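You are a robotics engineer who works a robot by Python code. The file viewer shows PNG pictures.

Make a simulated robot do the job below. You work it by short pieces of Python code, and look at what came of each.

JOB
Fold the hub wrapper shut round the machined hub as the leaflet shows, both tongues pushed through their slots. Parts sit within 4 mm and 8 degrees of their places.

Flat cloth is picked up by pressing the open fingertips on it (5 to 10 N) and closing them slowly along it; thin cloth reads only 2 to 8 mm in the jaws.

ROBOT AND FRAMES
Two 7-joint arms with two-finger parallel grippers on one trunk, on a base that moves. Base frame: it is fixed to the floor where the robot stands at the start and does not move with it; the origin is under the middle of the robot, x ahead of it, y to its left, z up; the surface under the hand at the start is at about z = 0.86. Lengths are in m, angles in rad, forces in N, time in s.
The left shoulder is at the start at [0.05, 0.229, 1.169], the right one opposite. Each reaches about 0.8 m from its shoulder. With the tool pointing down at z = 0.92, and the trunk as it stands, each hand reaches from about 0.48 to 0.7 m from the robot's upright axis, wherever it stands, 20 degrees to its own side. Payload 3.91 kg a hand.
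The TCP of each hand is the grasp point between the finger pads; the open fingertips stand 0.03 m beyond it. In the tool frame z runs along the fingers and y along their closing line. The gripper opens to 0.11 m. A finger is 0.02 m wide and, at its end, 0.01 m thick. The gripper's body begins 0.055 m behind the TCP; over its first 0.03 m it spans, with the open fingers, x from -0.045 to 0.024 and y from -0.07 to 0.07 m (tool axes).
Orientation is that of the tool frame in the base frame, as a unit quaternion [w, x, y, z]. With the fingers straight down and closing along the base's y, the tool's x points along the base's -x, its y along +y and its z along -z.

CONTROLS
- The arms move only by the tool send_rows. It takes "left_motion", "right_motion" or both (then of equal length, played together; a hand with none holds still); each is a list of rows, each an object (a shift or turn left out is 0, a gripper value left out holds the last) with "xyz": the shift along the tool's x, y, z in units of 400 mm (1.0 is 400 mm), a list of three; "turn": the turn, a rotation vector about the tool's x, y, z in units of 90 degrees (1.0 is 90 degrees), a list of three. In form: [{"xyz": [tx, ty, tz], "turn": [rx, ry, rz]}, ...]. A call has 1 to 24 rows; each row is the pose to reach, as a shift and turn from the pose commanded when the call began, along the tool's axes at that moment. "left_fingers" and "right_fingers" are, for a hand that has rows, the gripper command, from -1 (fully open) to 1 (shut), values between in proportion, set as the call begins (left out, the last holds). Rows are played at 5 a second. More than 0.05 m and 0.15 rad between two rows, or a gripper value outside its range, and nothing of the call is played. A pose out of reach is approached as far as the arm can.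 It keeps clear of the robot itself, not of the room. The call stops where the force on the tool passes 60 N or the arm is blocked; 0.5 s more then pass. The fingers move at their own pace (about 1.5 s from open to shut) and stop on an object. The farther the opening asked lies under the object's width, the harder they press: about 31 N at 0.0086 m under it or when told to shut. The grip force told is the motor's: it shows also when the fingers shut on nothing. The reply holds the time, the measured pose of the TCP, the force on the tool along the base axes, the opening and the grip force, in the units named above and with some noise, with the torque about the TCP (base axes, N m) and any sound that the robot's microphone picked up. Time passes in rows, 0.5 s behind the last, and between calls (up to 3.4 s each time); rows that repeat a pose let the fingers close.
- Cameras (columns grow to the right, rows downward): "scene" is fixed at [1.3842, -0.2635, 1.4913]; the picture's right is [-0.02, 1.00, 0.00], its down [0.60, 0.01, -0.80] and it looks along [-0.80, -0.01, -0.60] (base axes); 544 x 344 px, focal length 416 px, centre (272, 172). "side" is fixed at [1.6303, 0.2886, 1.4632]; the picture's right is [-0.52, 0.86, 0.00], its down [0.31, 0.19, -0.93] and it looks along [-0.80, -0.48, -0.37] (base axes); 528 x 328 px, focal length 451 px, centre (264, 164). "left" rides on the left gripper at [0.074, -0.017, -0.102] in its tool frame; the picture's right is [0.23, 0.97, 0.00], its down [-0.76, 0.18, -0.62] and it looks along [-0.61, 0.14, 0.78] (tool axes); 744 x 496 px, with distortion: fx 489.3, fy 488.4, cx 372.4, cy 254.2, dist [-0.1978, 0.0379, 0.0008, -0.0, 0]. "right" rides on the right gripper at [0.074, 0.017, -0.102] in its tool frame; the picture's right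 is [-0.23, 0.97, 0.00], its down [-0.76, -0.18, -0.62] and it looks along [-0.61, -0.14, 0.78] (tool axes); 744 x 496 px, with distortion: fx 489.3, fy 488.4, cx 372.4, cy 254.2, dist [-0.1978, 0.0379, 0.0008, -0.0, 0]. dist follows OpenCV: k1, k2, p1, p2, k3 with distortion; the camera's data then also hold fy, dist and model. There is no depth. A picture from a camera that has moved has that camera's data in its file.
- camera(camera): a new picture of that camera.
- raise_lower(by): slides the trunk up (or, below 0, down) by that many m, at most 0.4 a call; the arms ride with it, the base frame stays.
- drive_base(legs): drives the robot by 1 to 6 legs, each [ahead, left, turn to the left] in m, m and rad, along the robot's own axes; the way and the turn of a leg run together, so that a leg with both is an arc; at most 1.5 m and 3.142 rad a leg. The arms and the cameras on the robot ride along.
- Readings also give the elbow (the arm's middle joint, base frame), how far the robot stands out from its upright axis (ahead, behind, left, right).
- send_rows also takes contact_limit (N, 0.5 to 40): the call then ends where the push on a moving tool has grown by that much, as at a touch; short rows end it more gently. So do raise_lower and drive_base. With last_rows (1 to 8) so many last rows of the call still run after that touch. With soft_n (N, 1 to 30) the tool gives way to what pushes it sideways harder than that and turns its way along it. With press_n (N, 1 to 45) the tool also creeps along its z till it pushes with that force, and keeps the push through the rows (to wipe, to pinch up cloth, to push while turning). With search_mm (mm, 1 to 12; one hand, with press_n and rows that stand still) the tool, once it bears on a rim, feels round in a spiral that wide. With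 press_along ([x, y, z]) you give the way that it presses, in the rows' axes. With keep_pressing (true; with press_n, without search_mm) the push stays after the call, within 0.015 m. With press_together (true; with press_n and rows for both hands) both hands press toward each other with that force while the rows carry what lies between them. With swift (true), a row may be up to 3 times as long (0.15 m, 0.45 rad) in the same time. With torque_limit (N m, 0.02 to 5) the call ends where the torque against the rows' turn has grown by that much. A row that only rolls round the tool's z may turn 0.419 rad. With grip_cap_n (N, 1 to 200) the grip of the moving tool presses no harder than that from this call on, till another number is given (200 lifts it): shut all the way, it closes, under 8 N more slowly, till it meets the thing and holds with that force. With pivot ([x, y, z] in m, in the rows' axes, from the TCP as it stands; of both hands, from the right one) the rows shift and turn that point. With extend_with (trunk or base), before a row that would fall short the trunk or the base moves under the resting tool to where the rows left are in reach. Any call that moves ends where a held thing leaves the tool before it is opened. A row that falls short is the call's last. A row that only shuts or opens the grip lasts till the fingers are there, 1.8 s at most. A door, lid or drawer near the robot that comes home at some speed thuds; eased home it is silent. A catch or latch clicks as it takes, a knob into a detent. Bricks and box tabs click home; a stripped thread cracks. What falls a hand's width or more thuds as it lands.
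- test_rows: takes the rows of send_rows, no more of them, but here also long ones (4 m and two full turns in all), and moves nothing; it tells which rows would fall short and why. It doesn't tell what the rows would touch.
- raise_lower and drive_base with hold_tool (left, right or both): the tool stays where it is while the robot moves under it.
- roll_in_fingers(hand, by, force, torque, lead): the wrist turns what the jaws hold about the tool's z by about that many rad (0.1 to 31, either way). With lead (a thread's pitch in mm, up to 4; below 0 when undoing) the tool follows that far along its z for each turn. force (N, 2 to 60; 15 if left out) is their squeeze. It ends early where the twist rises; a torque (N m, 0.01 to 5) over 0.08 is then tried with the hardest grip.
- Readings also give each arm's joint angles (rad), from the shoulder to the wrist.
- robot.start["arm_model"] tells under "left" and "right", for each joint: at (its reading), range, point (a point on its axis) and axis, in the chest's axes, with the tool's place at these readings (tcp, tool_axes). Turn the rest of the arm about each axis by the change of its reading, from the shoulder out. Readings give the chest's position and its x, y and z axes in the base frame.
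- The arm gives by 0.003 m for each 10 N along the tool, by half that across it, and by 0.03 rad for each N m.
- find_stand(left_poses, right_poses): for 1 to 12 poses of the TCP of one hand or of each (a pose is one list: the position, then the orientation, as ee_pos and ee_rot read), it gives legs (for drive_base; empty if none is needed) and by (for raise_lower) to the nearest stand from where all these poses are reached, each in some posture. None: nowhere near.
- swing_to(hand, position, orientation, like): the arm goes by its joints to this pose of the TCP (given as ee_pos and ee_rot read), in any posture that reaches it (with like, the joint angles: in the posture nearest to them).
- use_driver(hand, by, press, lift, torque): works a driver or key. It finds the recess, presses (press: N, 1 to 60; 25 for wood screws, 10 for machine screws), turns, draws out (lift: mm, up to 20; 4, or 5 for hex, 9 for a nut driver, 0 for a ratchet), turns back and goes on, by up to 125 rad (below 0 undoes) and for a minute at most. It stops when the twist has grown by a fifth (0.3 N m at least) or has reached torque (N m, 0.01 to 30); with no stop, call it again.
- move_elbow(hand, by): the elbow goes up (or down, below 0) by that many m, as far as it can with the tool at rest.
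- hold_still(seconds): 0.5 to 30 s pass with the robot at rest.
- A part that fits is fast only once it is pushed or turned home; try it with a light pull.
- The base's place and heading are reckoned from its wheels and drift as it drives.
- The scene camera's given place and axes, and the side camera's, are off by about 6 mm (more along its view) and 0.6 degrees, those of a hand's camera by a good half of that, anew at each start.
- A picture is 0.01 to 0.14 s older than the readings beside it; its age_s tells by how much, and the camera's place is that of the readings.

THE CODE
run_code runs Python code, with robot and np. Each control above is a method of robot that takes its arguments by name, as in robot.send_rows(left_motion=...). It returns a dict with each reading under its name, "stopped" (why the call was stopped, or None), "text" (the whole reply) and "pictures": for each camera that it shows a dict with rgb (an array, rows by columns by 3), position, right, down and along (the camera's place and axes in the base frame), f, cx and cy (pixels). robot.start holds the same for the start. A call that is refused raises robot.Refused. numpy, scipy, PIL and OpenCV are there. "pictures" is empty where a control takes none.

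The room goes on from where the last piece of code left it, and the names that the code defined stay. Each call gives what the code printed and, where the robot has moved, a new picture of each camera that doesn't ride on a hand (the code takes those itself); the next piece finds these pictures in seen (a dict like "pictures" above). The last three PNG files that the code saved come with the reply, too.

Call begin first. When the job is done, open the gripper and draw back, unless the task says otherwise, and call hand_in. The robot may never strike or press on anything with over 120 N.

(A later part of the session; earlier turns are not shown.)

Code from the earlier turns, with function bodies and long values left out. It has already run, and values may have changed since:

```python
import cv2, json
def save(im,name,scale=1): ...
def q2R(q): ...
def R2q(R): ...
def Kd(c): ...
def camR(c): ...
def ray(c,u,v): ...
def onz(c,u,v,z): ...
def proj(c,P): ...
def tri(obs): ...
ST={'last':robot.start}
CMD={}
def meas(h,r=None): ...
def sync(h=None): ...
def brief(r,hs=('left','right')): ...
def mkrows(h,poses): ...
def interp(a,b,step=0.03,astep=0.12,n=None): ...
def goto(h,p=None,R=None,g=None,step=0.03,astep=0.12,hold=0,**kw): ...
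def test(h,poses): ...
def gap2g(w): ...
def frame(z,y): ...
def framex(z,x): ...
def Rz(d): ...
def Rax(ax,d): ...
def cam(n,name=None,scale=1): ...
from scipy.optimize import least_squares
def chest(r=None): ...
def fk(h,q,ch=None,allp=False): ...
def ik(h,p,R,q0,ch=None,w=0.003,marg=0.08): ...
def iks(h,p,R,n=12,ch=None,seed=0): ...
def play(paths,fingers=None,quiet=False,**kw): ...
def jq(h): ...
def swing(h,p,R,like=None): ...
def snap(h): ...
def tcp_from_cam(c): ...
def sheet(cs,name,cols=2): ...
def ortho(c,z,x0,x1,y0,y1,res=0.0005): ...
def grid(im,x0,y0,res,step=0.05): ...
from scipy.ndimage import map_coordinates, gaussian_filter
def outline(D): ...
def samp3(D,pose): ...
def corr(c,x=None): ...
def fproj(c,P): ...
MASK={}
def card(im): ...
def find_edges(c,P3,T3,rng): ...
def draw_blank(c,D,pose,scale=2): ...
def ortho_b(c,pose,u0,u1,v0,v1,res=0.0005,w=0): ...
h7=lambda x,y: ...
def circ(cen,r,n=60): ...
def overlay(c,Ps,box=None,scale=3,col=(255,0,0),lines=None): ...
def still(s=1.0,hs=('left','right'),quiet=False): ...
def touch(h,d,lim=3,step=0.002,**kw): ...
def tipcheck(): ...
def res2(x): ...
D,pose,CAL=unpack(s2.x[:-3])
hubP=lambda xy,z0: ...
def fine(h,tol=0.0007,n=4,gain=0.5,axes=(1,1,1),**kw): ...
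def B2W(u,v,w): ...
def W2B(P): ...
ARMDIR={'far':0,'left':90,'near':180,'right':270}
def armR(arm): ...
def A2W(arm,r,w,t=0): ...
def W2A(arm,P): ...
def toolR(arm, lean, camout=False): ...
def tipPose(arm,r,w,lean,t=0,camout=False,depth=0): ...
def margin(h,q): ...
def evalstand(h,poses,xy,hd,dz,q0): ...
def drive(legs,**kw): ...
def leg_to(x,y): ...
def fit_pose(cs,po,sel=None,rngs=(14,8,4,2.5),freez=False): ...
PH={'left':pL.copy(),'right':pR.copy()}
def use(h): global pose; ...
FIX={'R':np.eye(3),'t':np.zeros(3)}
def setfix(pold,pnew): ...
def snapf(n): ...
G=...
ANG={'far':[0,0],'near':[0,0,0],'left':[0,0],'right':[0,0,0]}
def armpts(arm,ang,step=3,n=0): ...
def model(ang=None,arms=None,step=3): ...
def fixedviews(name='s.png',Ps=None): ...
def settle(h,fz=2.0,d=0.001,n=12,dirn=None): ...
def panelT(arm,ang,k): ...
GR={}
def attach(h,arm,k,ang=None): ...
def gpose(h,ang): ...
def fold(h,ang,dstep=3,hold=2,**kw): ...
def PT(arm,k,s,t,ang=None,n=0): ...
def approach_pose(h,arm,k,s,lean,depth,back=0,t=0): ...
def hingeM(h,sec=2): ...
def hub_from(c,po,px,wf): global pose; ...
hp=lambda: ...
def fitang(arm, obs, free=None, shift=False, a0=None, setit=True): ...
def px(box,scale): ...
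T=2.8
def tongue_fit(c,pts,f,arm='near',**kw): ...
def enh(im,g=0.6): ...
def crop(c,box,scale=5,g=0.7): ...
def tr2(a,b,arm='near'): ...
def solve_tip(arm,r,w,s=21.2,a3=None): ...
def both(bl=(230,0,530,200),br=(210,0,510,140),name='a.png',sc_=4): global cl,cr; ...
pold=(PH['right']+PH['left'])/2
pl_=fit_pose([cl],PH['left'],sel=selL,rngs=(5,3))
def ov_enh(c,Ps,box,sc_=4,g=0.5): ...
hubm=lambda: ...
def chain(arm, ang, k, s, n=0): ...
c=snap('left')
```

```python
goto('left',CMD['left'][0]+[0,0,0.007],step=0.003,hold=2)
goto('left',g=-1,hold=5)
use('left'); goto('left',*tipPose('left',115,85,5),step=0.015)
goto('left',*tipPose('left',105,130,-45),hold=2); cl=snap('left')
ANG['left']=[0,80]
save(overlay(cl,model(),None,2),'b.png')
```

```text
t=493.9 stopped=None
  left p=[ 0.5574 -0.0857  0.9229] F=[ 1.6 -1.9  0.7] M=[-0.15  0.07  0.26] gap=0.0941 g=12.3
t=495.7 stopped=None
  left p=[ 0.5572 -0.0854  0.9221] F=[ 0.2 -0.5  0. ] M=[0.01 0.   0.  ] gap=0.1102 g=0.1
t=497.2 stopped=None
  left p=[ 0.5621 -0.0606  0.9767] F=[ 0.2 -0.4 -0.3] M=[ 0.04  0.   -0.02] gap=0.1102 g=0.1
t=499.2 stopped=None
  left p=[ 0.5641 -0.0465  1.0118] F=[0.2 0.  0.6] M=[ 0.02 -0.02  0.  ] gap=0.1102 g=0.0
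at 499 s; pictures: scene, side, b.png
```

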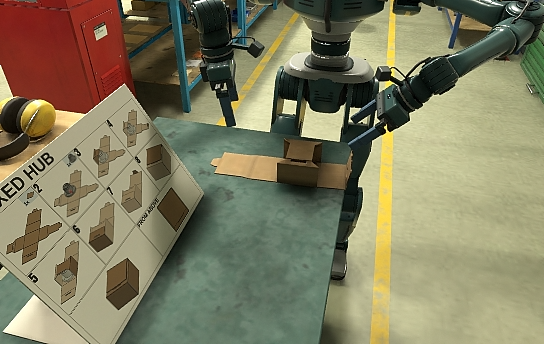

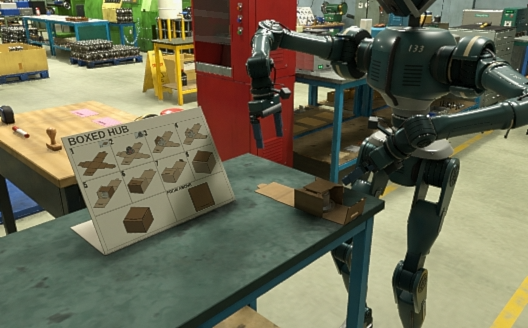

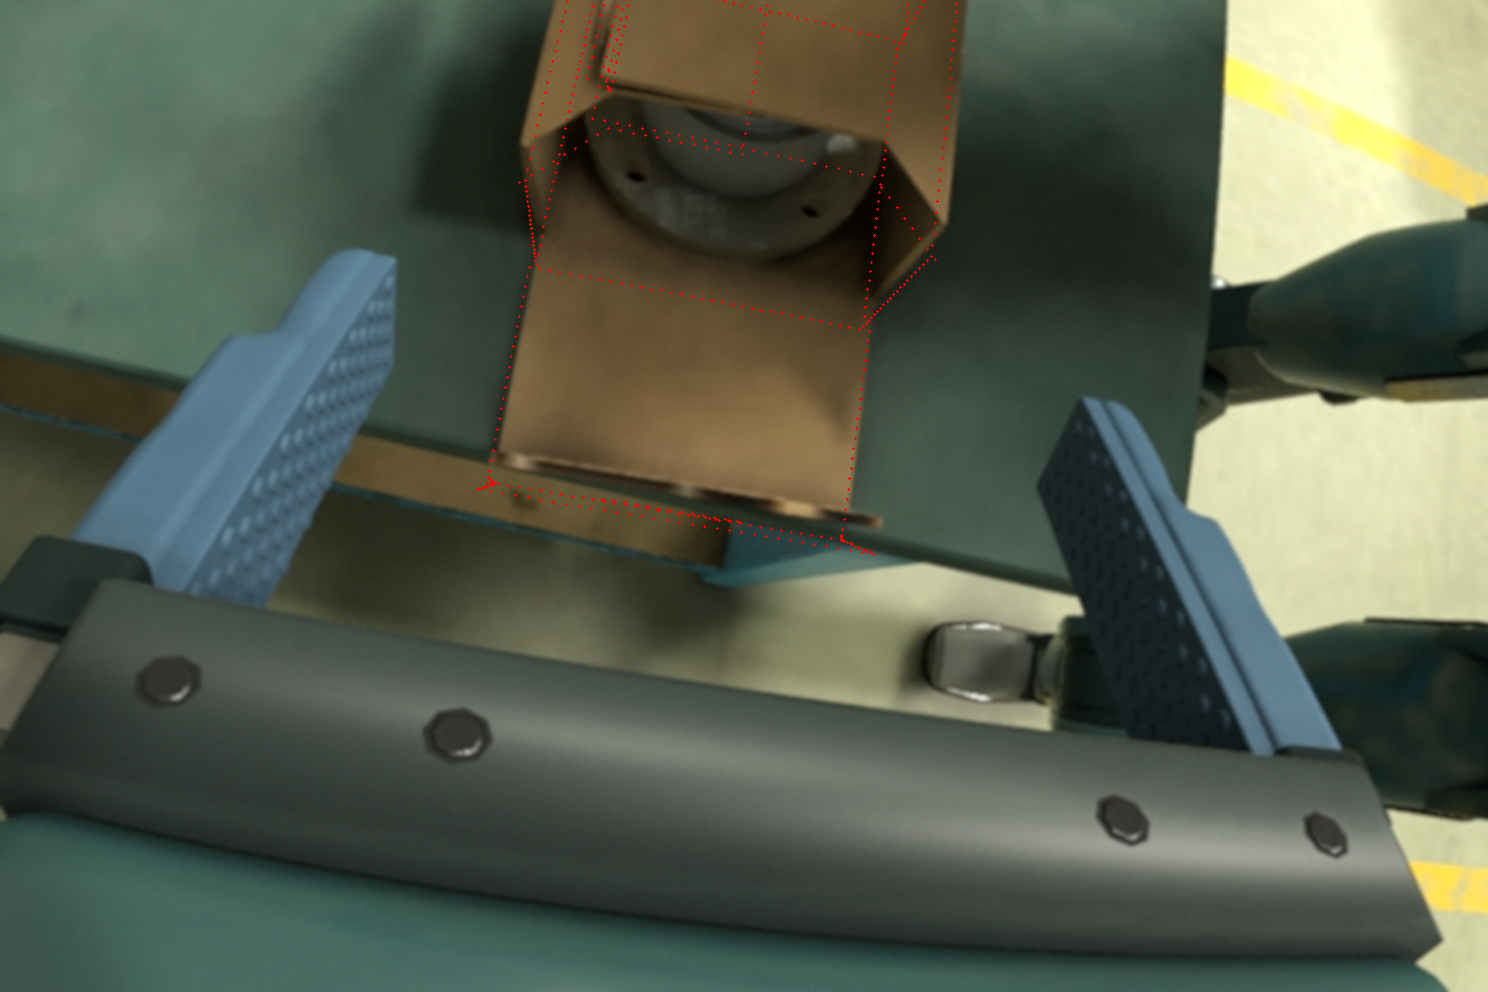

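```python
def panel_polys(arm):
    g=G[arm]; e=T/2
    P=[(0,[(0,-g['hw']),(g['L'][0]+e*0.7,-g['hw']),(g['L'][0]+e*0.7,g['hw']),(0,g['hw'])]),
       (1,[(0,-g['hw']),(g['tap'],-g['fw']),(g['L'][1],-g['fw']),(g['L'][1],g['fw']),(g['tap'],g['fw']),(0,g['hw'])])]
    if 'tw' in g: P.append((2,[(0,-g['tw']),(8,-g['tw']),(g['L'][2],-g['tw2']),(g['L'][2],g['tw2']),(8,g['tw']),(0,g['tw'])]))
    return P
def pts3(arm,ang,k,S,Tt,N,po):
    g=G[arm]; p=np.array([g['h'],1.0-T/2]); a=0
    for i in range(k+1):
        a+=np.radians(ang[i]); d=np.array([np.cos(a),np.sin(a)])
        if i<k: p=p+d*g['L'][i]
    rw=p+np.outer(S,d)+np.outer(np.asarray(N)+T/2,[-d[1],d[0]])
    return np.c_[rw[:,0],Tt,rw[:,1]]@Rz(po[3]+ARMDIR[arm]).T/1000+np.array([po[0],po[1],po[2]-0.001])
SIL={}
for arm in G:
    for k,pl in panel_polys(arm):
        rows=[]
        for i in range(len(pl)):
            p=np.array(pl[i],float);q=np.array(pl[(i+1)%len(pl)],float); Ln=np.linalg.norm(q-p); m=max(1,int((Ln-4)/3))
            for t in (np.linspace(2.5/Ln,1-2.5/Ln,m) if m>1 else [0.5]):
                for n in (0,-T): rows.append([*(p+(q-p)*t),n,*((q-p)/Ln)])
        SIL[arm,k]=np.array(rows)
def silpts(po,ang,d=0):
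    return np.vstack([pts3(a,ang[a],k,r[:,0]+d*r[:,3],r[:,1]+d*r[:,4],r[:,2],po) for (a,k),r in SIL.items()])
def silmask(cc,po,ang,S=4):
    H,W=cc['rgb'].shape[:2]; m=np.zeros((H*S,W*S),np.uint8); polys=[]
    for arm in G:
        for k,pl in panel_polys(arm):
            pl=np.array(pl,float); dn=np.vstack([pl[i]+(pl[(i+1)%len(pl)]-pl[i])*np.linspace(0,1,8,endpoint=False)[:,None] for i in range(len(pl))])
            for n in (0,-T/3,-2*T/3,-T): polys.append(pts3(arm,ang[arm],k,dn[:,0],dn[:,1],np.full(len(dn),n),po))
    b=np.array([[-52,-52],[52,-52],[52,52],[-52,52]]); polys.append(np.c_[b,[1]*4]@Rz(po[3]).T/1000+[po[0],po[1],po[2]-0.001])
    for P in polys:
        Q=(P-cc['position'])@camR(cc); ok=(Q[:,2]>0.02)&((Q[:,0]**2+Q[:,1]**2)<2.2*Q[:,2]**2)
        if ok.sum()>2:
            U=np.round((fproj(cc,P[ok])+0.5)*S-0.5).astype(np.int32); cv2.fillPoly(m,[U],1); cv2.polylines(m,[U],True,1,1)
    return m
def silfit(cs,free=(),rngs=(10,6,3,2.5),po=None,posefree=True,upd=True,thr=8):
    h=cs[0]['hand']; po=np.array(PH[h] if po is None else po,float); ang={a:list(v) for a,v in ANG.items()}
    for rng in rngs:
        ob=[]; P=silpts(po,ang); P2=silpts(po,ang,0.5)
        for c in cs:
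            cc=corr(c); m=silmask(cc,po,ang); U=fproj(cc,P); Tn=fproj(cc,P2)-U; ln=np.linalg.norm(Tn,axis=1); Tn/=ln[:,None]; N=np.c_[-Tn[:,1],Tn[:,0]]
            Q=(P-cc['position'])@camR(cc); ok=(Q[:,2]>0.02)&((Q[:,0]**2+Q[:,1]**2)<1.5*Q[:,2]**2)
            sm=lambda d: map_coordinates(m,((U+d*N+0.5)*4-0.5).T[::-1],order=0)
            o1=(sm(0.6)==0)&(sm(3)==0)&(sm(-1.5)==1); o2=(sm(-0.6)==0)&(sm(-3)==0)&(sm(1.5)==1); N[o2]*=-1; ok&=o1|o2
            if 'cd' not in c: c['cd']=card(c['rgb'])
            H,W=c['cd'].shape; s=np.arange(-rng-2,rng+2.01,0.25); X=U[:,None,:]+s[None,:,None]*N[:,None,:]
            ok&=(X[...,0]>1).all(1)&(X[...,0]<W-2).all(1)&(X[...,1]>1).all(1)&(X[...,1]<H-2).all(1)
            mk=c.get('mask',MASK.get(c['hand']))
            if mk is not None: ok&=map_coordinates(mk,[X[...,1],X[...,0]],order=0).all(1)
            pr=map_coordinates(c['cd'],[X[...,1],X[...,0]],order=1); g=-(pr[:,8:]-pr[:,:-8]); ss=s[4:-4]
            j=g.argmax(1); gm=g.max(1); ok&=(gm>thr)&(j>1)&(j<len(ss)-2)
            w=np.clip(g-0.6*gm[:,None],0,None)*(abs(ss[None]-ss[j][:,None])<2.5); so=(w*ss).sum(1)/(w.sum(1)+1e-9)
            i=np.where(ok)[0]; ob.append((cc,i,(U+so[:,None]*N)[i],N[i]))
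        def un(x):
            p=po+np.array([x[0]/1000,x[1]/1000,0,x[2]])*posefree; a={k:list(v) for k,v in ang.items()}
            for (arm,k),v in zip(free,x[3:]): a[arm][k]+=v
            return p,a
        def f(x):
            PP=silpts(*un(x)); return np.concatenate([((fproj(cc,PP[i])-U)*N).sum(1) for cc,i,U,N in ob if len(i)]+[x*0.05])
        s=least_squares(f,np.zeros(3+len(free)),loss='soft_l1',f_scale=0.7,diff_step=None,max_nfev=30); po,ang=un(s.x)
    print('silfit',po,{(a,k):round(float(ang[a][k]),1) for a,k in free},'med',np.median(abs(s.fun)).round(2),[len(o[1]) for o in ob])
    if upd:
        if h in PH: PH[h]=po; use(h)
        ANG.update(ang)
    return po,ang
use('left'); g0=PH['left']+np.r_[(Rz(pose[3])@[-0.001,-0.0095,0])[:2],0,0]
silfit([cl],[('left',1)],po=g0)
goto('left',*tipPose('left',150,75,-80),hold=2); cl2=snap('left')
silfit([cl,cl2],[('left',0),('left',1)],rngs=(8,4,2.5))
save(overlay(cl,model(),None,1.5),'a.png');save(overlay(cl2,model(),None,1.5),'b.png')
```

```text
silfit [ 0.5456 -0.179   0.862  -6.9646] {('left', 1): 81.1} med 0.3 [116]
t=500.9 stopped=None
  left p=[ 0.5684 -0.0003  0.941 ] F=[ 0.1  0.4 -0.9] M=[ 0.    0.02 -0.02] gap=0.1102 g=0.0
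silfit [ 0.5461 -0.1801  0.862  -7.1958] {('left', 0): 1.5, ('left', 1): 78.4} med 1.25 [115, 167]
at 501 s; pictures: scene, side, a.png, b.png
```

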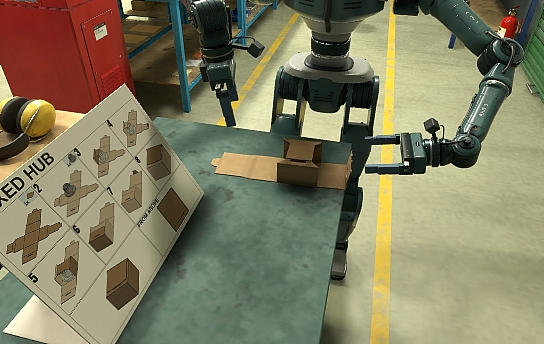

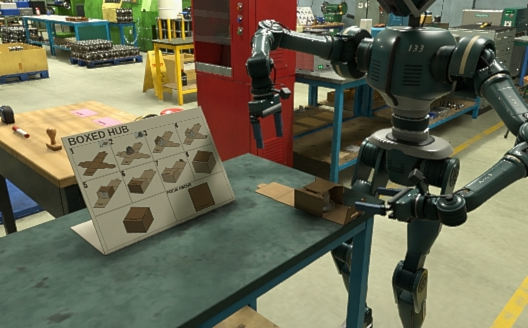

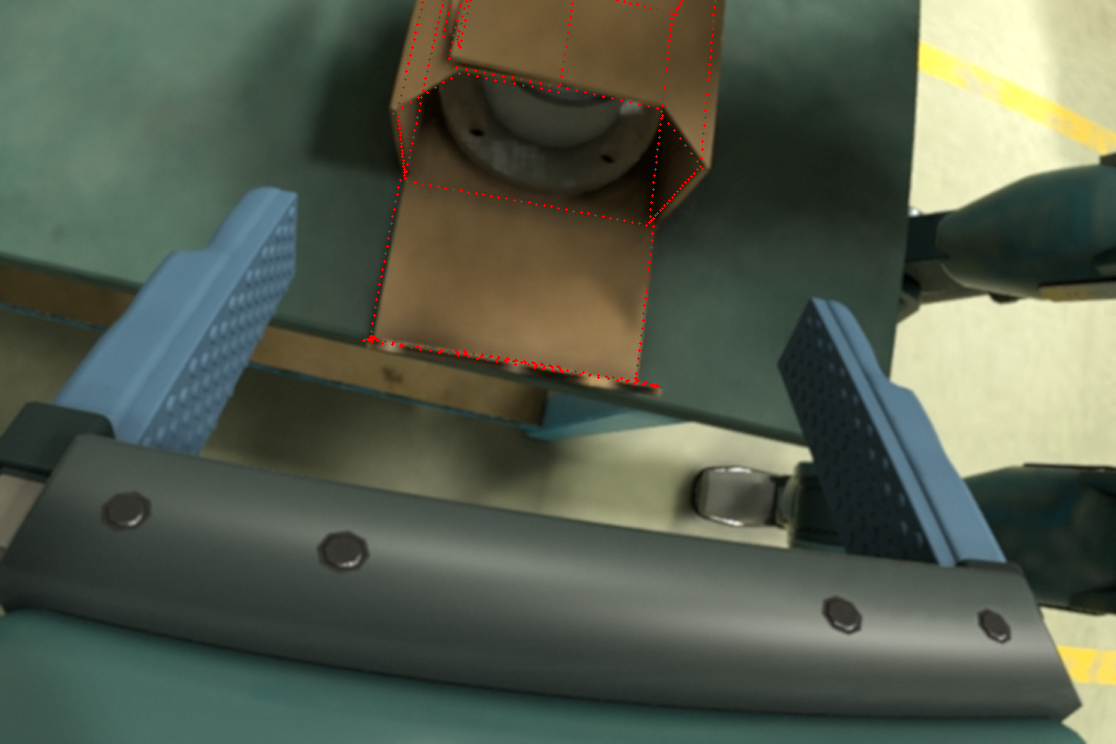

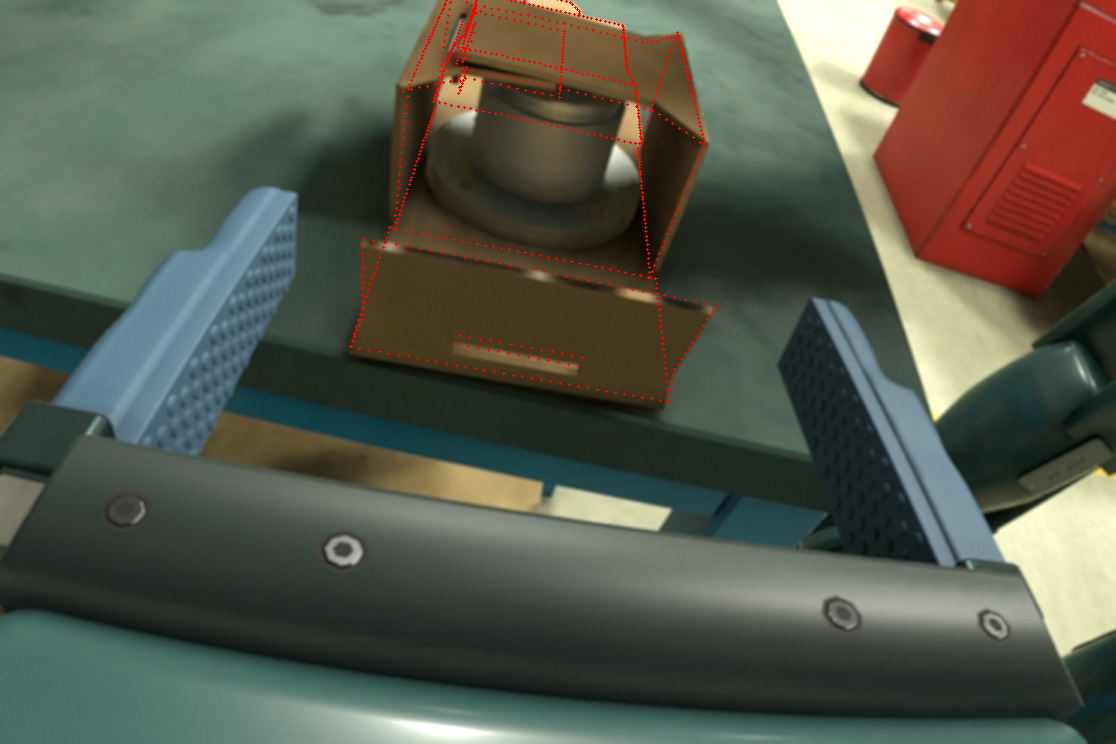

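```python
PH['left']=np.array([0.5458,-0.1795,0.862,-7.1]); ANG['left']=[0.5,80]; use('left')
goto('left',*approach_pose('left','left',1,37,-99.5,3,back=18))
goto('left',*approach_pose('left','left',1,37,-99.5,3),step=0.006,hold=2); fine('left')
goto('left',g=gap2g(0.08),hold=8,grip_cap_n=25)
attach('left','left',1)
c=snap('left'); save(overlay(c,armpts('left',ANG['left'],n=-T),None,1.5),'a.png')
for a in ([10,95],[20,115],[25,131]):
    r=fold('left',a,dstep=3,hold=2)
    if r.get('bad') or np.linalg.norm(r['left_force'])>7: break
still(2,['left'])
c=snap('left'); save(overlay(c,np.vstack([armpts(a,ANG[a],n=-T) for a in ('left','far','near')]),None,1.5),'b.png'); print(jq('left'))
```

```text
t=502.0 stopped=None
  left p=[ 0.5668 -0.0146  0.8921] F=[ 0.5 -0.4 -0.3] M=[ 0.   -0.02  0.  ] gap=0.1102 g=0.1
t=503.3 stopped=None
  left p=[ 0.564  -0.032   0.8934] F=[-0.3  0.1  0.4] M=[ 0.    0.04 -0.02] gap=0.1102 g=0.1
  fine left [ 0.564  -0.032   0.8934] err mm [-0.2 -0.  -0. ] ang [ 0.   -0.22 -0.42]
t=505.9 stopped=None
  left p=[ 0.564  -0.0321  0.8933] F=[ 0.7 -0.1 -0.5] M=[-0.01  0.03  0.01] gap=0.0938 g=22.6
  attach: tip in panel frame (mm) [36.8  0.4  3.1]
t=508.2 stopped=None
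  left p=[ 0.5632 -0.0481  0.9157] F=[-0.9 -1.1 -0.6] M=[-0.09 -0.28 -0.22] gap=0.0938 g=22.6
t=510.7 stopped=None
  left p=[ 0.5603 -0.0742  0.9289] F=[-0.7  1.6  0. ] M=[-0.05 -0.39 -0.07] gap=0.0937 g=22.3
t=512.6 stopped=None
  left p=[ 0.5579 -0.092   0.9275] F=[-1.9  0.9  0. ] M=[-0.15 -0.32 -0.02] gap=0.0937 g=21.7
t=514.6 stopped=None
  left p=[ 0.558  -0.092   0.9275] F=[-1.5 -0.4  0.5] M=[-0.1  -0.36 -0.03] gap=0.0937 g=21.6
[ 1.625  0.546 -2.089  1.553 -1.194  0.742 -0.738]
at 515 s; pictures: scene, side, a.png, b.png
```

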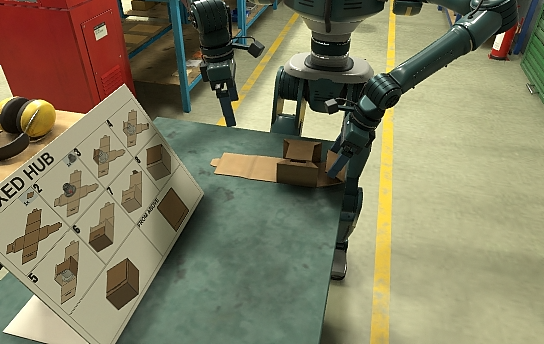

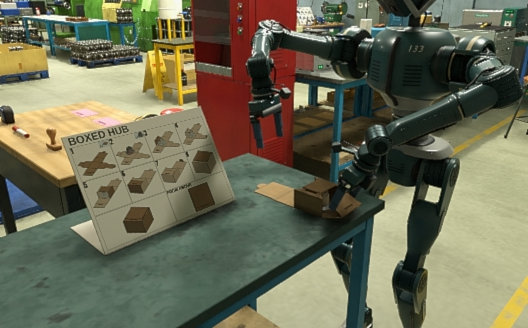

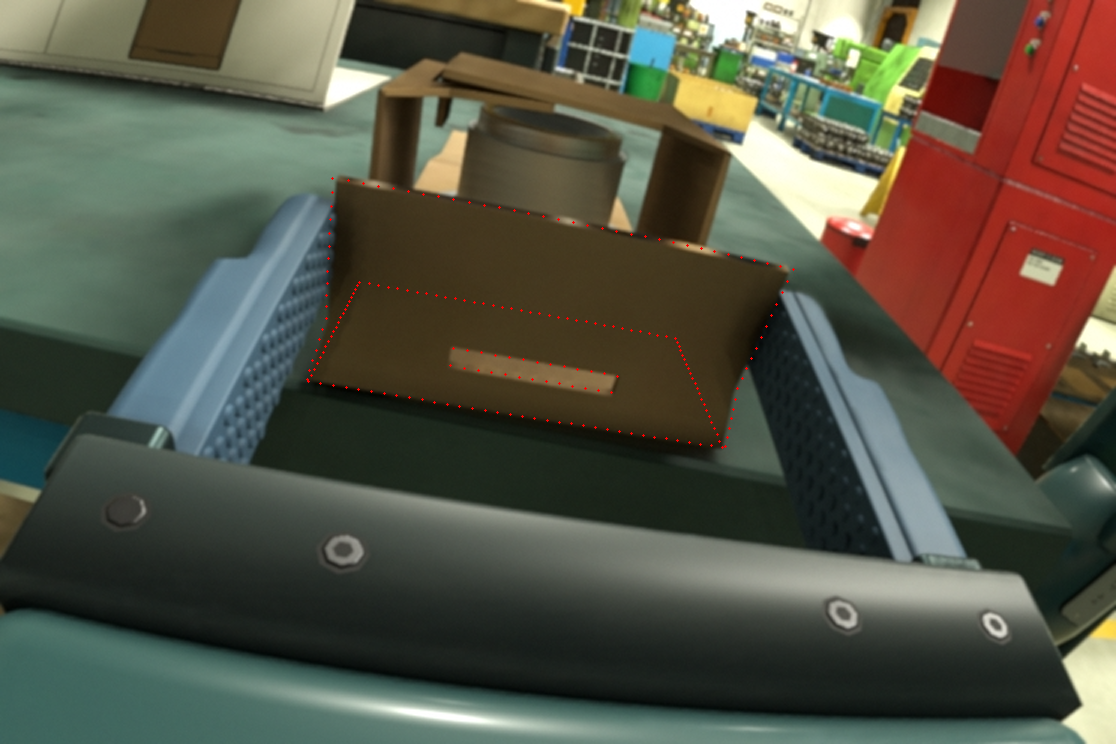

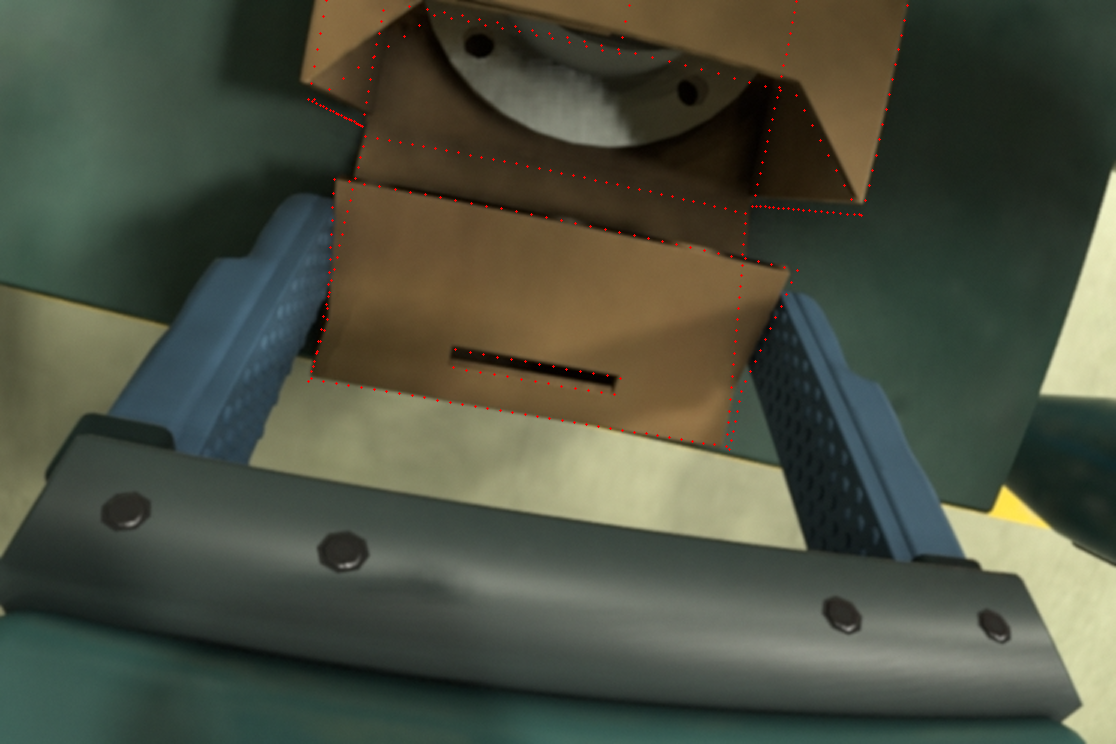

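```python
silfit([c],[('left',0),('left',1)],rngs=(12,7,4,2.5),thr=5)
attach('left','left',1)
for a in ([35,110],[52,102],[70,92]):
    r=fold('left',a,dstep=3,hold=2)
    if r.get('bad') or np.linalg.norm(r['left_force'])>7: break
c=snap('left'); save(overlay(c,np.vstack([armpts(a,ANG[a],n=-T) for a in ('left','far','near')]),None,1.5),'b.png'); print(jq('left'))
```

```text
silfit [ 0.5456 -0.1812  0.862  -7.3153] {('left', 0): 20.3, ('left', 1): 132.8} med 0.73 [160]
  attach: tip in panel frame (mm) [39.2 -0.9 -0.4]
t=516.7 stopped=None
  left p=[ 0.5595 -0.0948  0.9442] F=[-0.8 -0.6 -3. ] M=[-0.12 -0.18 -0.13] gap=0.0937 g=22.2
t=518.9 stopped=None
  left p=[ 0.5559 -0.1138  0.9554] F=[ 0.6 -0.6 -3. ] M=[-0.09 -0.32  0.07] gap=0.0937 g=22.2
t=521.0 stopped=None
  left p=[ 0.5533 -0.1374  0.9611] F=[ 1.1  0.7 -2.1] M=[-0.09 -0.36  0.12] gap=0.0937 g=22.7
[ 1.731  0.353 -2.1    1.499 -1.208  0.89  -0.538]
at 521 s; pictures: scene, side, b.png
```

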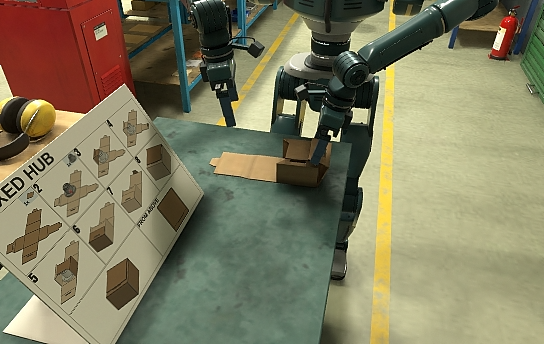

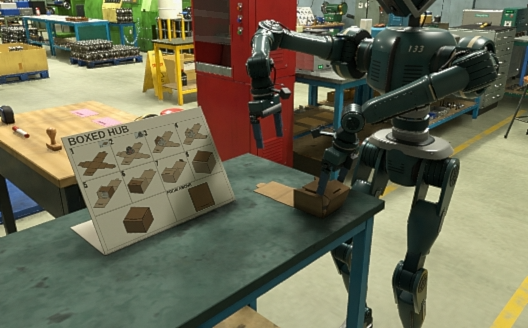

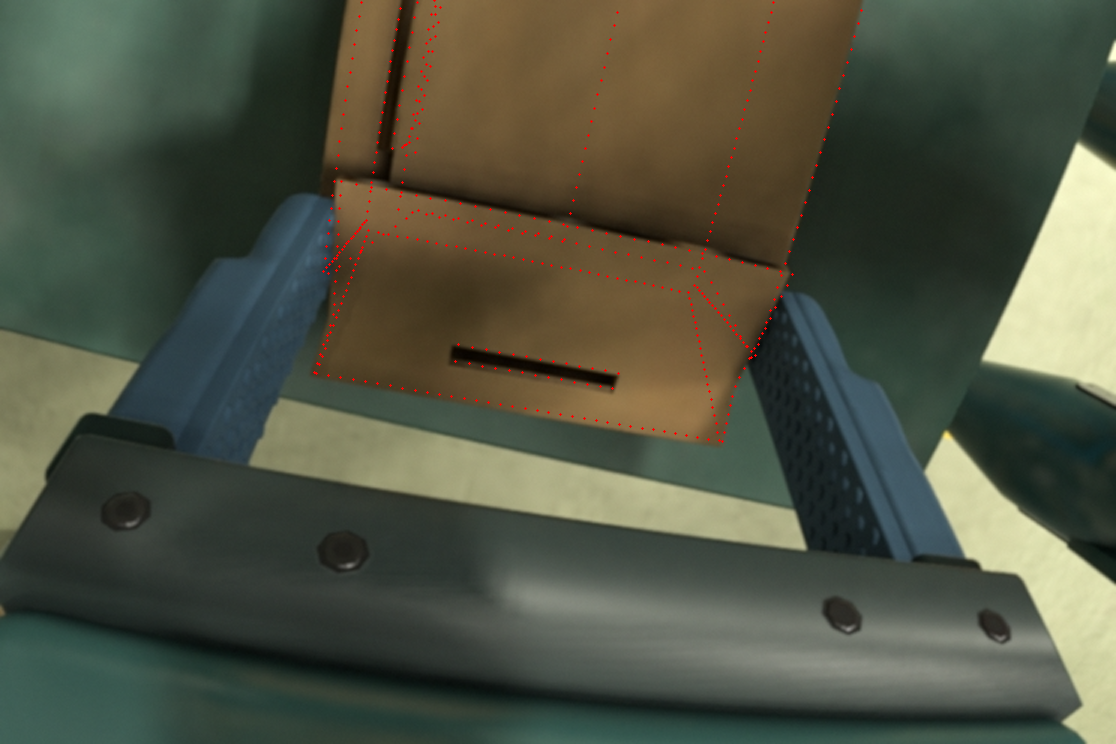

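```python
GR['left']['p']=GR['left']['p']+np.array([-0.0008,0,0.0024])
o,Rm=panelT('left',ANG['left'],1); GR['left']['R']=Rm.T@Rax([0,1,0],-0.6)@Rm@GR['left']['R']
fold('left',[70,92],hold=3); still(1,['left'])
for a in ([80,85],[86,81],[89,78]):
    r=fold('left',a,dstep=2,hold=3)
    if r.get('bad') or np.linalg.norm(r['left_force'])>6: break
c=snap('left'); save(overlay(c,np.vstack([armpts(a,ANG[a],n=-T) for a in ('left','far','near')]),None,1.5),'b.png')
setfix(pold,np.array([0.5455,-0.1715,0.862,4.26])); fixedviews('s.png');
```

```text
t=521.9 stopped=None
  left p=[ 0.5528 -0.1369  0.961 ] F=[-1.8  1.8  2.3] M=[ 0.06 -0.34 -0.01] gap=0.0937 g=22.3
t=523.0 stopped=None
  left p=[ 0.5529 -0.1367  0.9609] F=[-1.3  2.3  1. ] M=[ 0.07 -0.34  0.02] gap=0.0937 g=21.9
t=524.6 stopped=None
  left p=[ 0.5496 -0.149   0.9613] F=[0.3 1.  2. ] M=[ 0.   -0.39  0.03] gap=0.0937 g=22.1
t=525.9 stopped=None
  left p=[ 0.5491 -0.1576  0.961 ] F=[-1.   1.3  1.5] M=[ 0.08 -0.32  0.01] gap=0.0937 g=22.3
t=527.0 stopped=None
  left p=[ 0.5492 -0.161   0.9604] F=[ 0.3  1.2 -0.2] M=[ 0.05 -0.31 -0.02] gap=0.0937 g=21.9
at 527 s; pictures: scene, side, b.png, s.png
```

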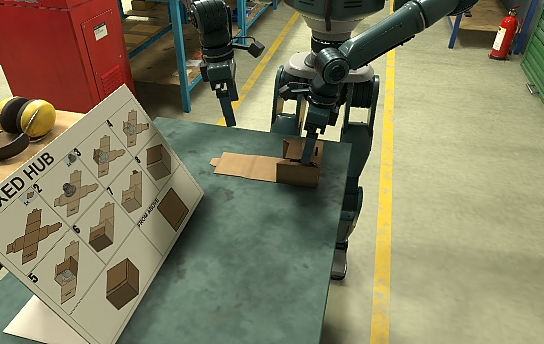

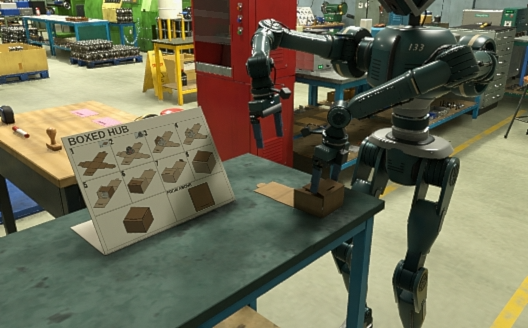

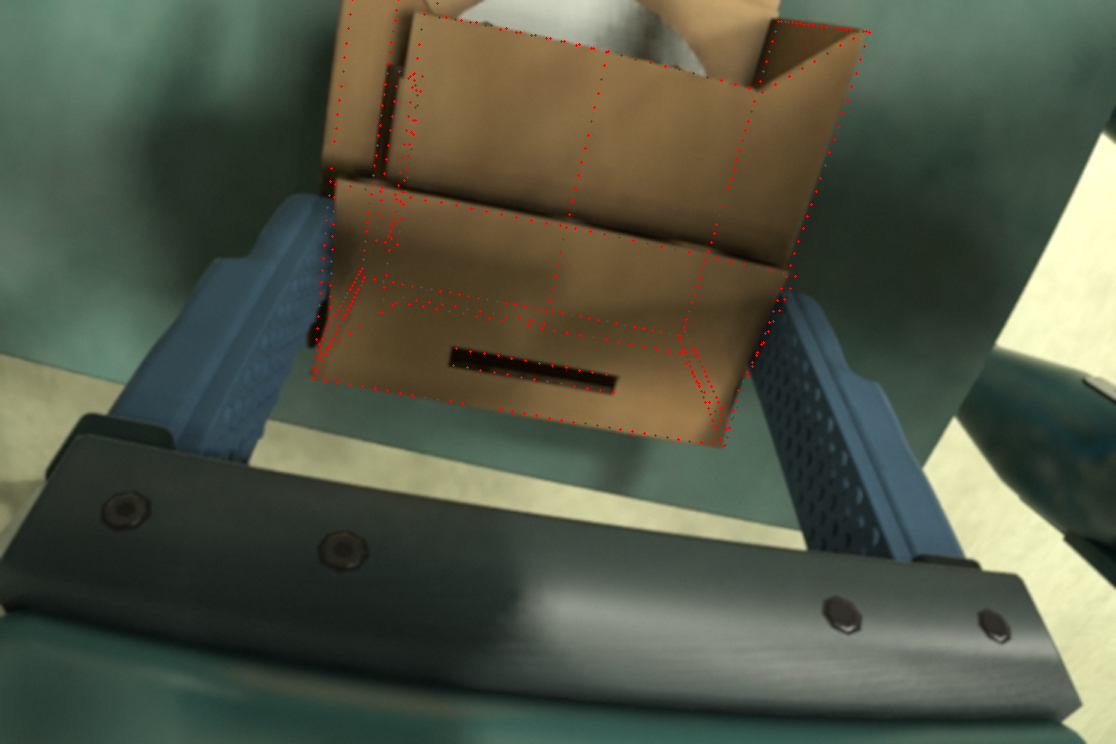

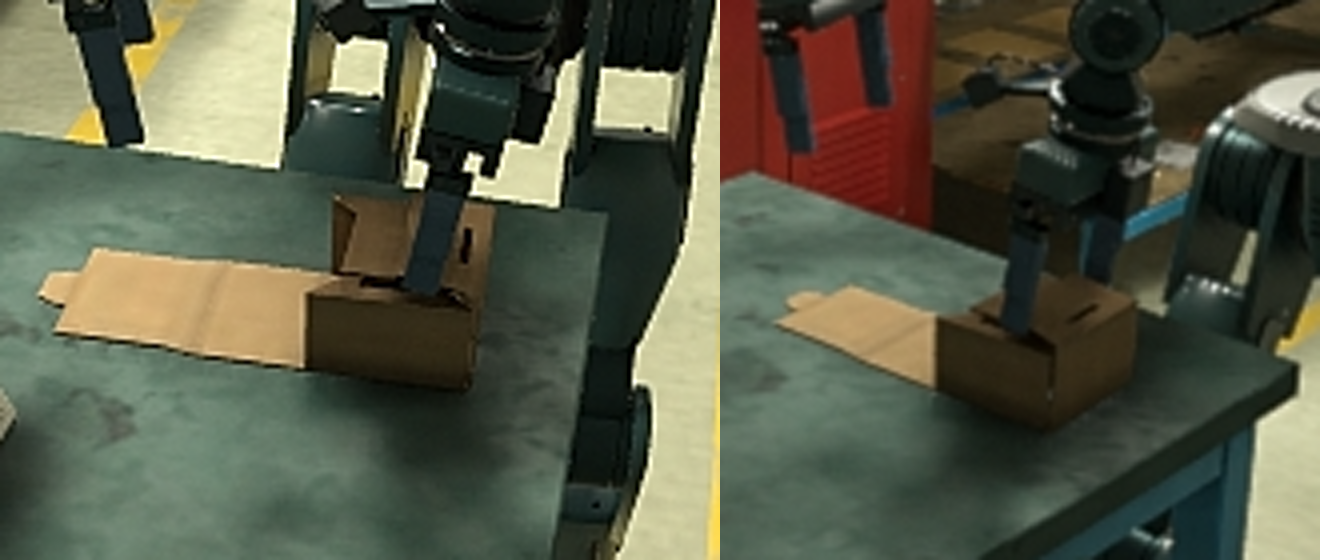

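```python
goto('left',g=gap2g(0.08),hold=5,grip_cap_n=6)
fold('left',[90,78],dstep=1,hold=3); still(5,['left'])
fold('left',[80,85],dstep=2,hold=1)
goto('left',g=-1,hold=5); still(1,quiet=True)
use('left'); goto('left',*tipPose('left',45,105,-15),step=0.012)
goto('left',*tipPose('left',95,130,-50),hold=2); cl=snap('left')
ANG['left']=[72,100]
save(overlay(cl,np.vstack([armpts(a,ANG[a],n=-T) for a in ('left','far','near')]),None,2),'b.png'); fixedviews('s.png');
```

```text
t=528.3 stopped=None
  left p=[ 0.5491 -0.1614  0.9599] F=[-1.5  0.5 -1.6] M=[ 0.03 -0.23 -0.02] gap=0.0942 g=7.8
t=529.2 stopped=None
  left p=[ 0.5477 -0.1634  0.9602] F=[-0.6  2.2 -0.3] M=[ 0.01 -0.27  0.01] gap=0.0942 g=7.2
t=534.2 stopped=None
  left p=[ 0.5477 -0.1633  0.9602] F=[-0.6  2.2  0.3] M=[ 0.02 -0.26 -0.01] gap=0.0942 g=7.8
t=535.7 stopped=None
  left p=[ 0.5507 -0.1501  0.9615] F=[-0.3 -0.2 -0.9] M=[-0.01 -0.02 -0.02] gap=0.0942 g=7.9
t=537.3 stopped=None
  left p=[ 0.5506 -0.1498  0.9614] F=[ 0.4 -0.9  0.2] M=[-0.02  0.03 -0.04] gap=0.1101 g=0.1
t=540.2 stopped=None
  left p=[ 0.5517 -0.1291  0.9944] F=[ 0.6  0.1 -0.2] M=[-0.03  0.01  0.04] gap=0.1101 g=0.1
t=542.0 stopped=None
  left p=[ 0.5599 -0.0645  1.0103] F=[ 0.6 -0.1  0.8] M=[ 0.    0.02 -0.05] gap=0.1101 g=0.0
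at 542 s; pictures: scene, side, b.png, s.png
```

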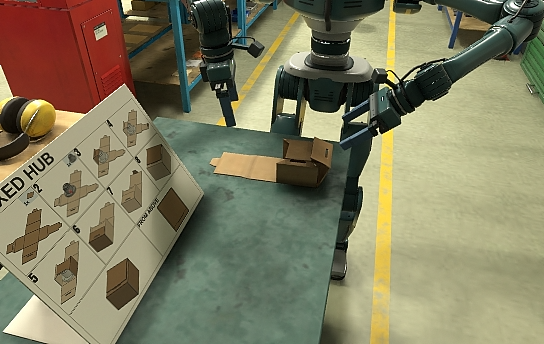

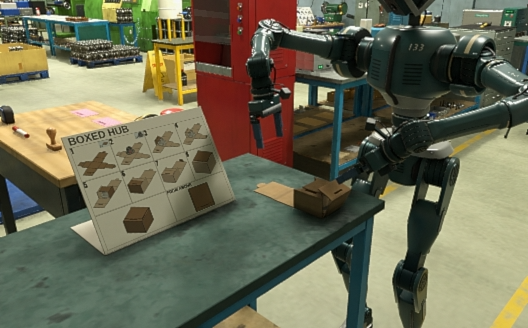

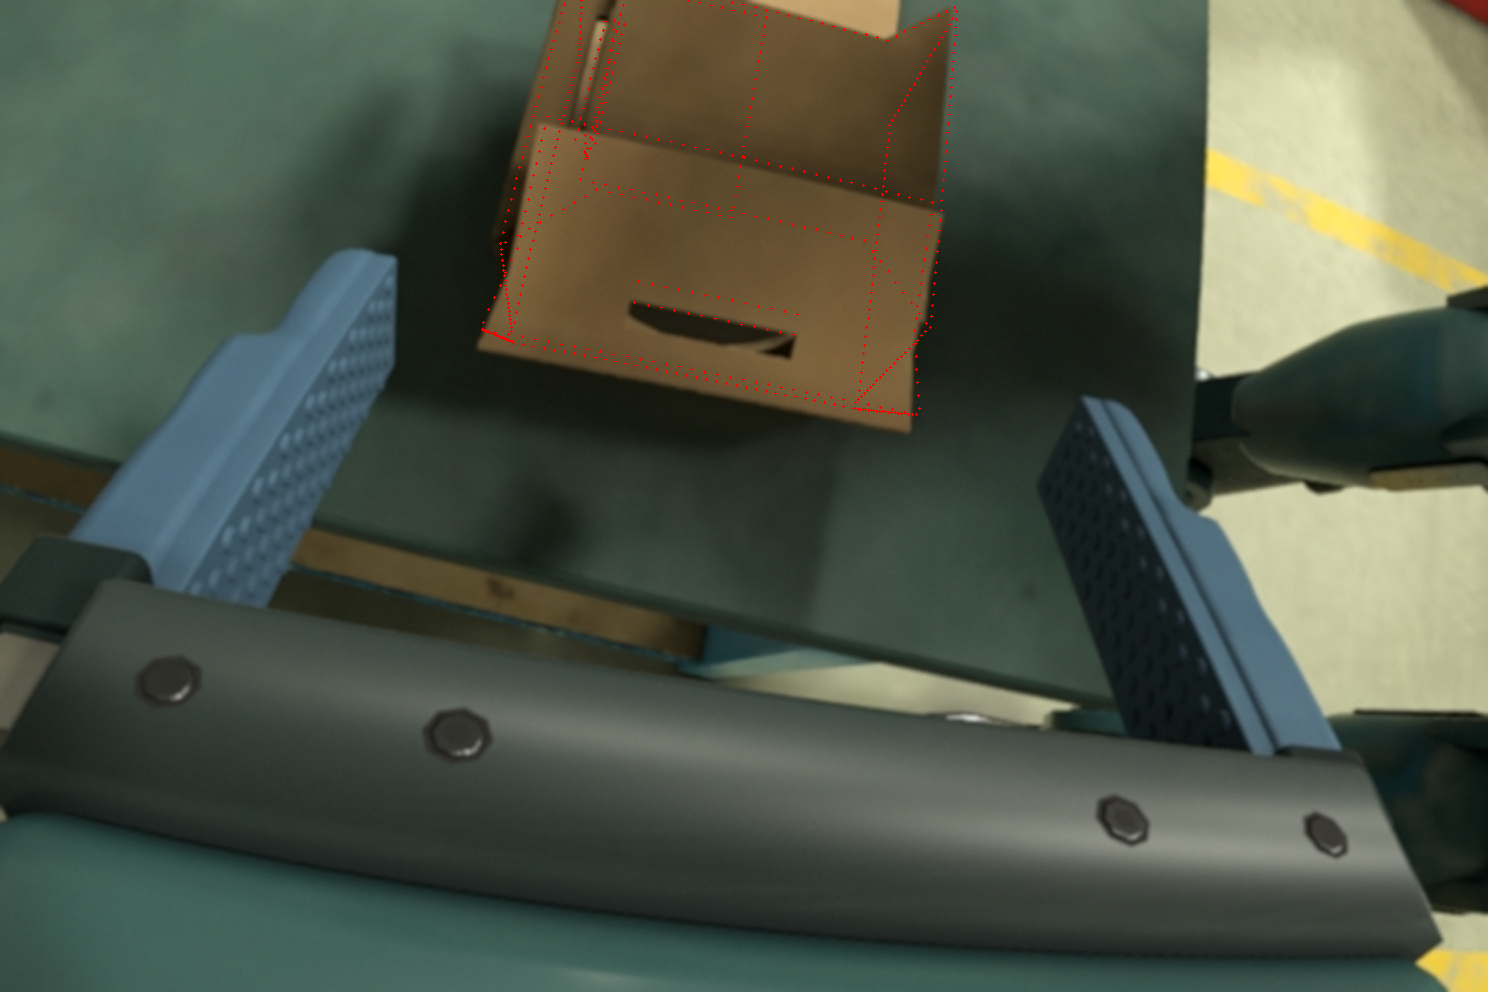

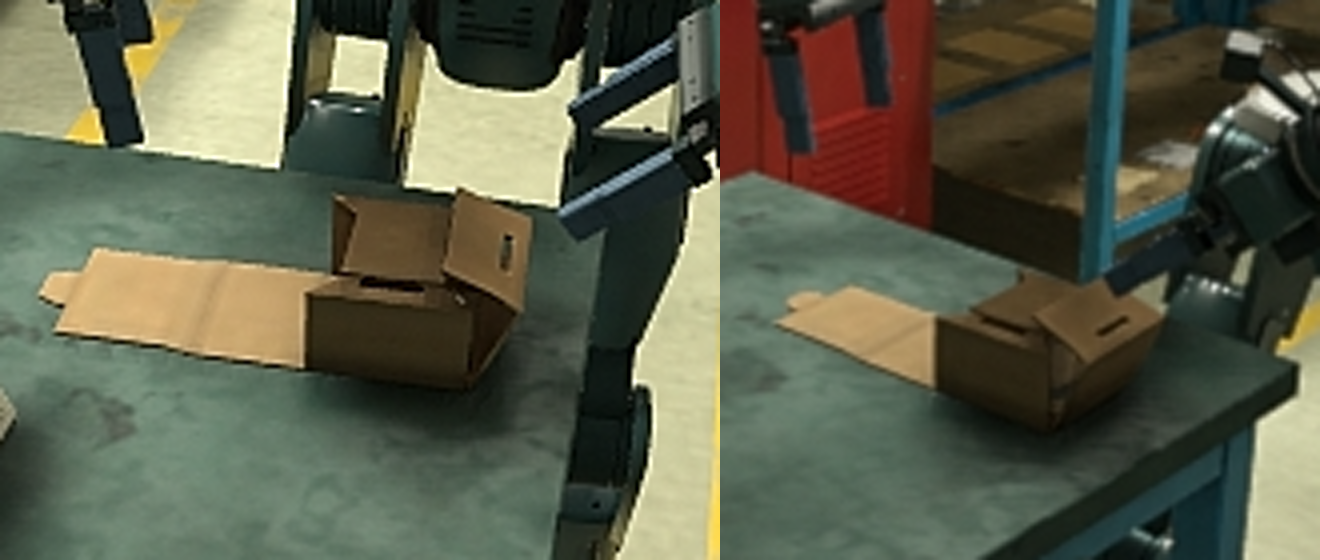

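```python
silfit([cl],[('left',0),('left',1)],rngs=(12,7,4,2.5),thr=5)
f=px((0,0),2)
fitang('left',[(cl,1,52.4,-48.2,-T,*f(539,123)),(cl,1,52.4,48.2,-T,*f(943,214)),(cl,1,11.3,-19.1,-T,*f(627,322)),(cl,1,16.4,-19.1,-T,*f(631,301)),(cl,1,11.3,19.1,-T,*f(792,358)),(cl,1,16.4,19.1,-T,*f(796,335))],shift=True)
goto('left',*tipPose('left',190,150,-45))
PH['right']=PH['left']+np.array([0,0,0.0015,0]); use('right')
goto('right',*tipPose('right',120,150,-30),hold=2); cr=snap('right')
silfit([cr],rngs=(10,6,3,2.5))
save(overlay(cr,model(),None,1.5),'a.png')
print('leaflet edge in lid coords',[np.round(W2A('right',FIX['R']@np.array(p)+FIX['t'])) for p in ([0.6142,-0.4303,0.86],[0.571,-0.586,1.117])])
```

```text
silfit [ 0.5476 -0.1807  0.862  -7.4356] {('left', 0): 68.4, ('left', 1): 80.9} med 0.17 [109]
angles left [68.  91.5] shift [0.1 1.7 0.3] res [-0.7 -0.3 -0.3 -0.4  0.6  0.8  0.8  0.4 -1.2 -0.8 -1.  -0. ]
t=543.3 stopped=None
  left p=[0.5757 0.028  1.0312] F=[-0.4 -0.5  0.5] M=[-0.01  0.01 -0.01] gap=0.1101 g=0.1
t=544.7 stopped=None
  right p=[ 0.5286 -0.3143  1.0369] F=[-0.5  0.1 -0.7] M=[-0.02 -0.01  0.02] gap=0.1099 g=0.0
silfit [ 0.5457 -0.1802  0.8635 -7.8331] {} med 0.45 [149]
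leaflet edge in lid coords [array([217., 122.,  -3.]), array([378., 106., 254.])]
at 545 s; pictures: scene, side, a.png
```

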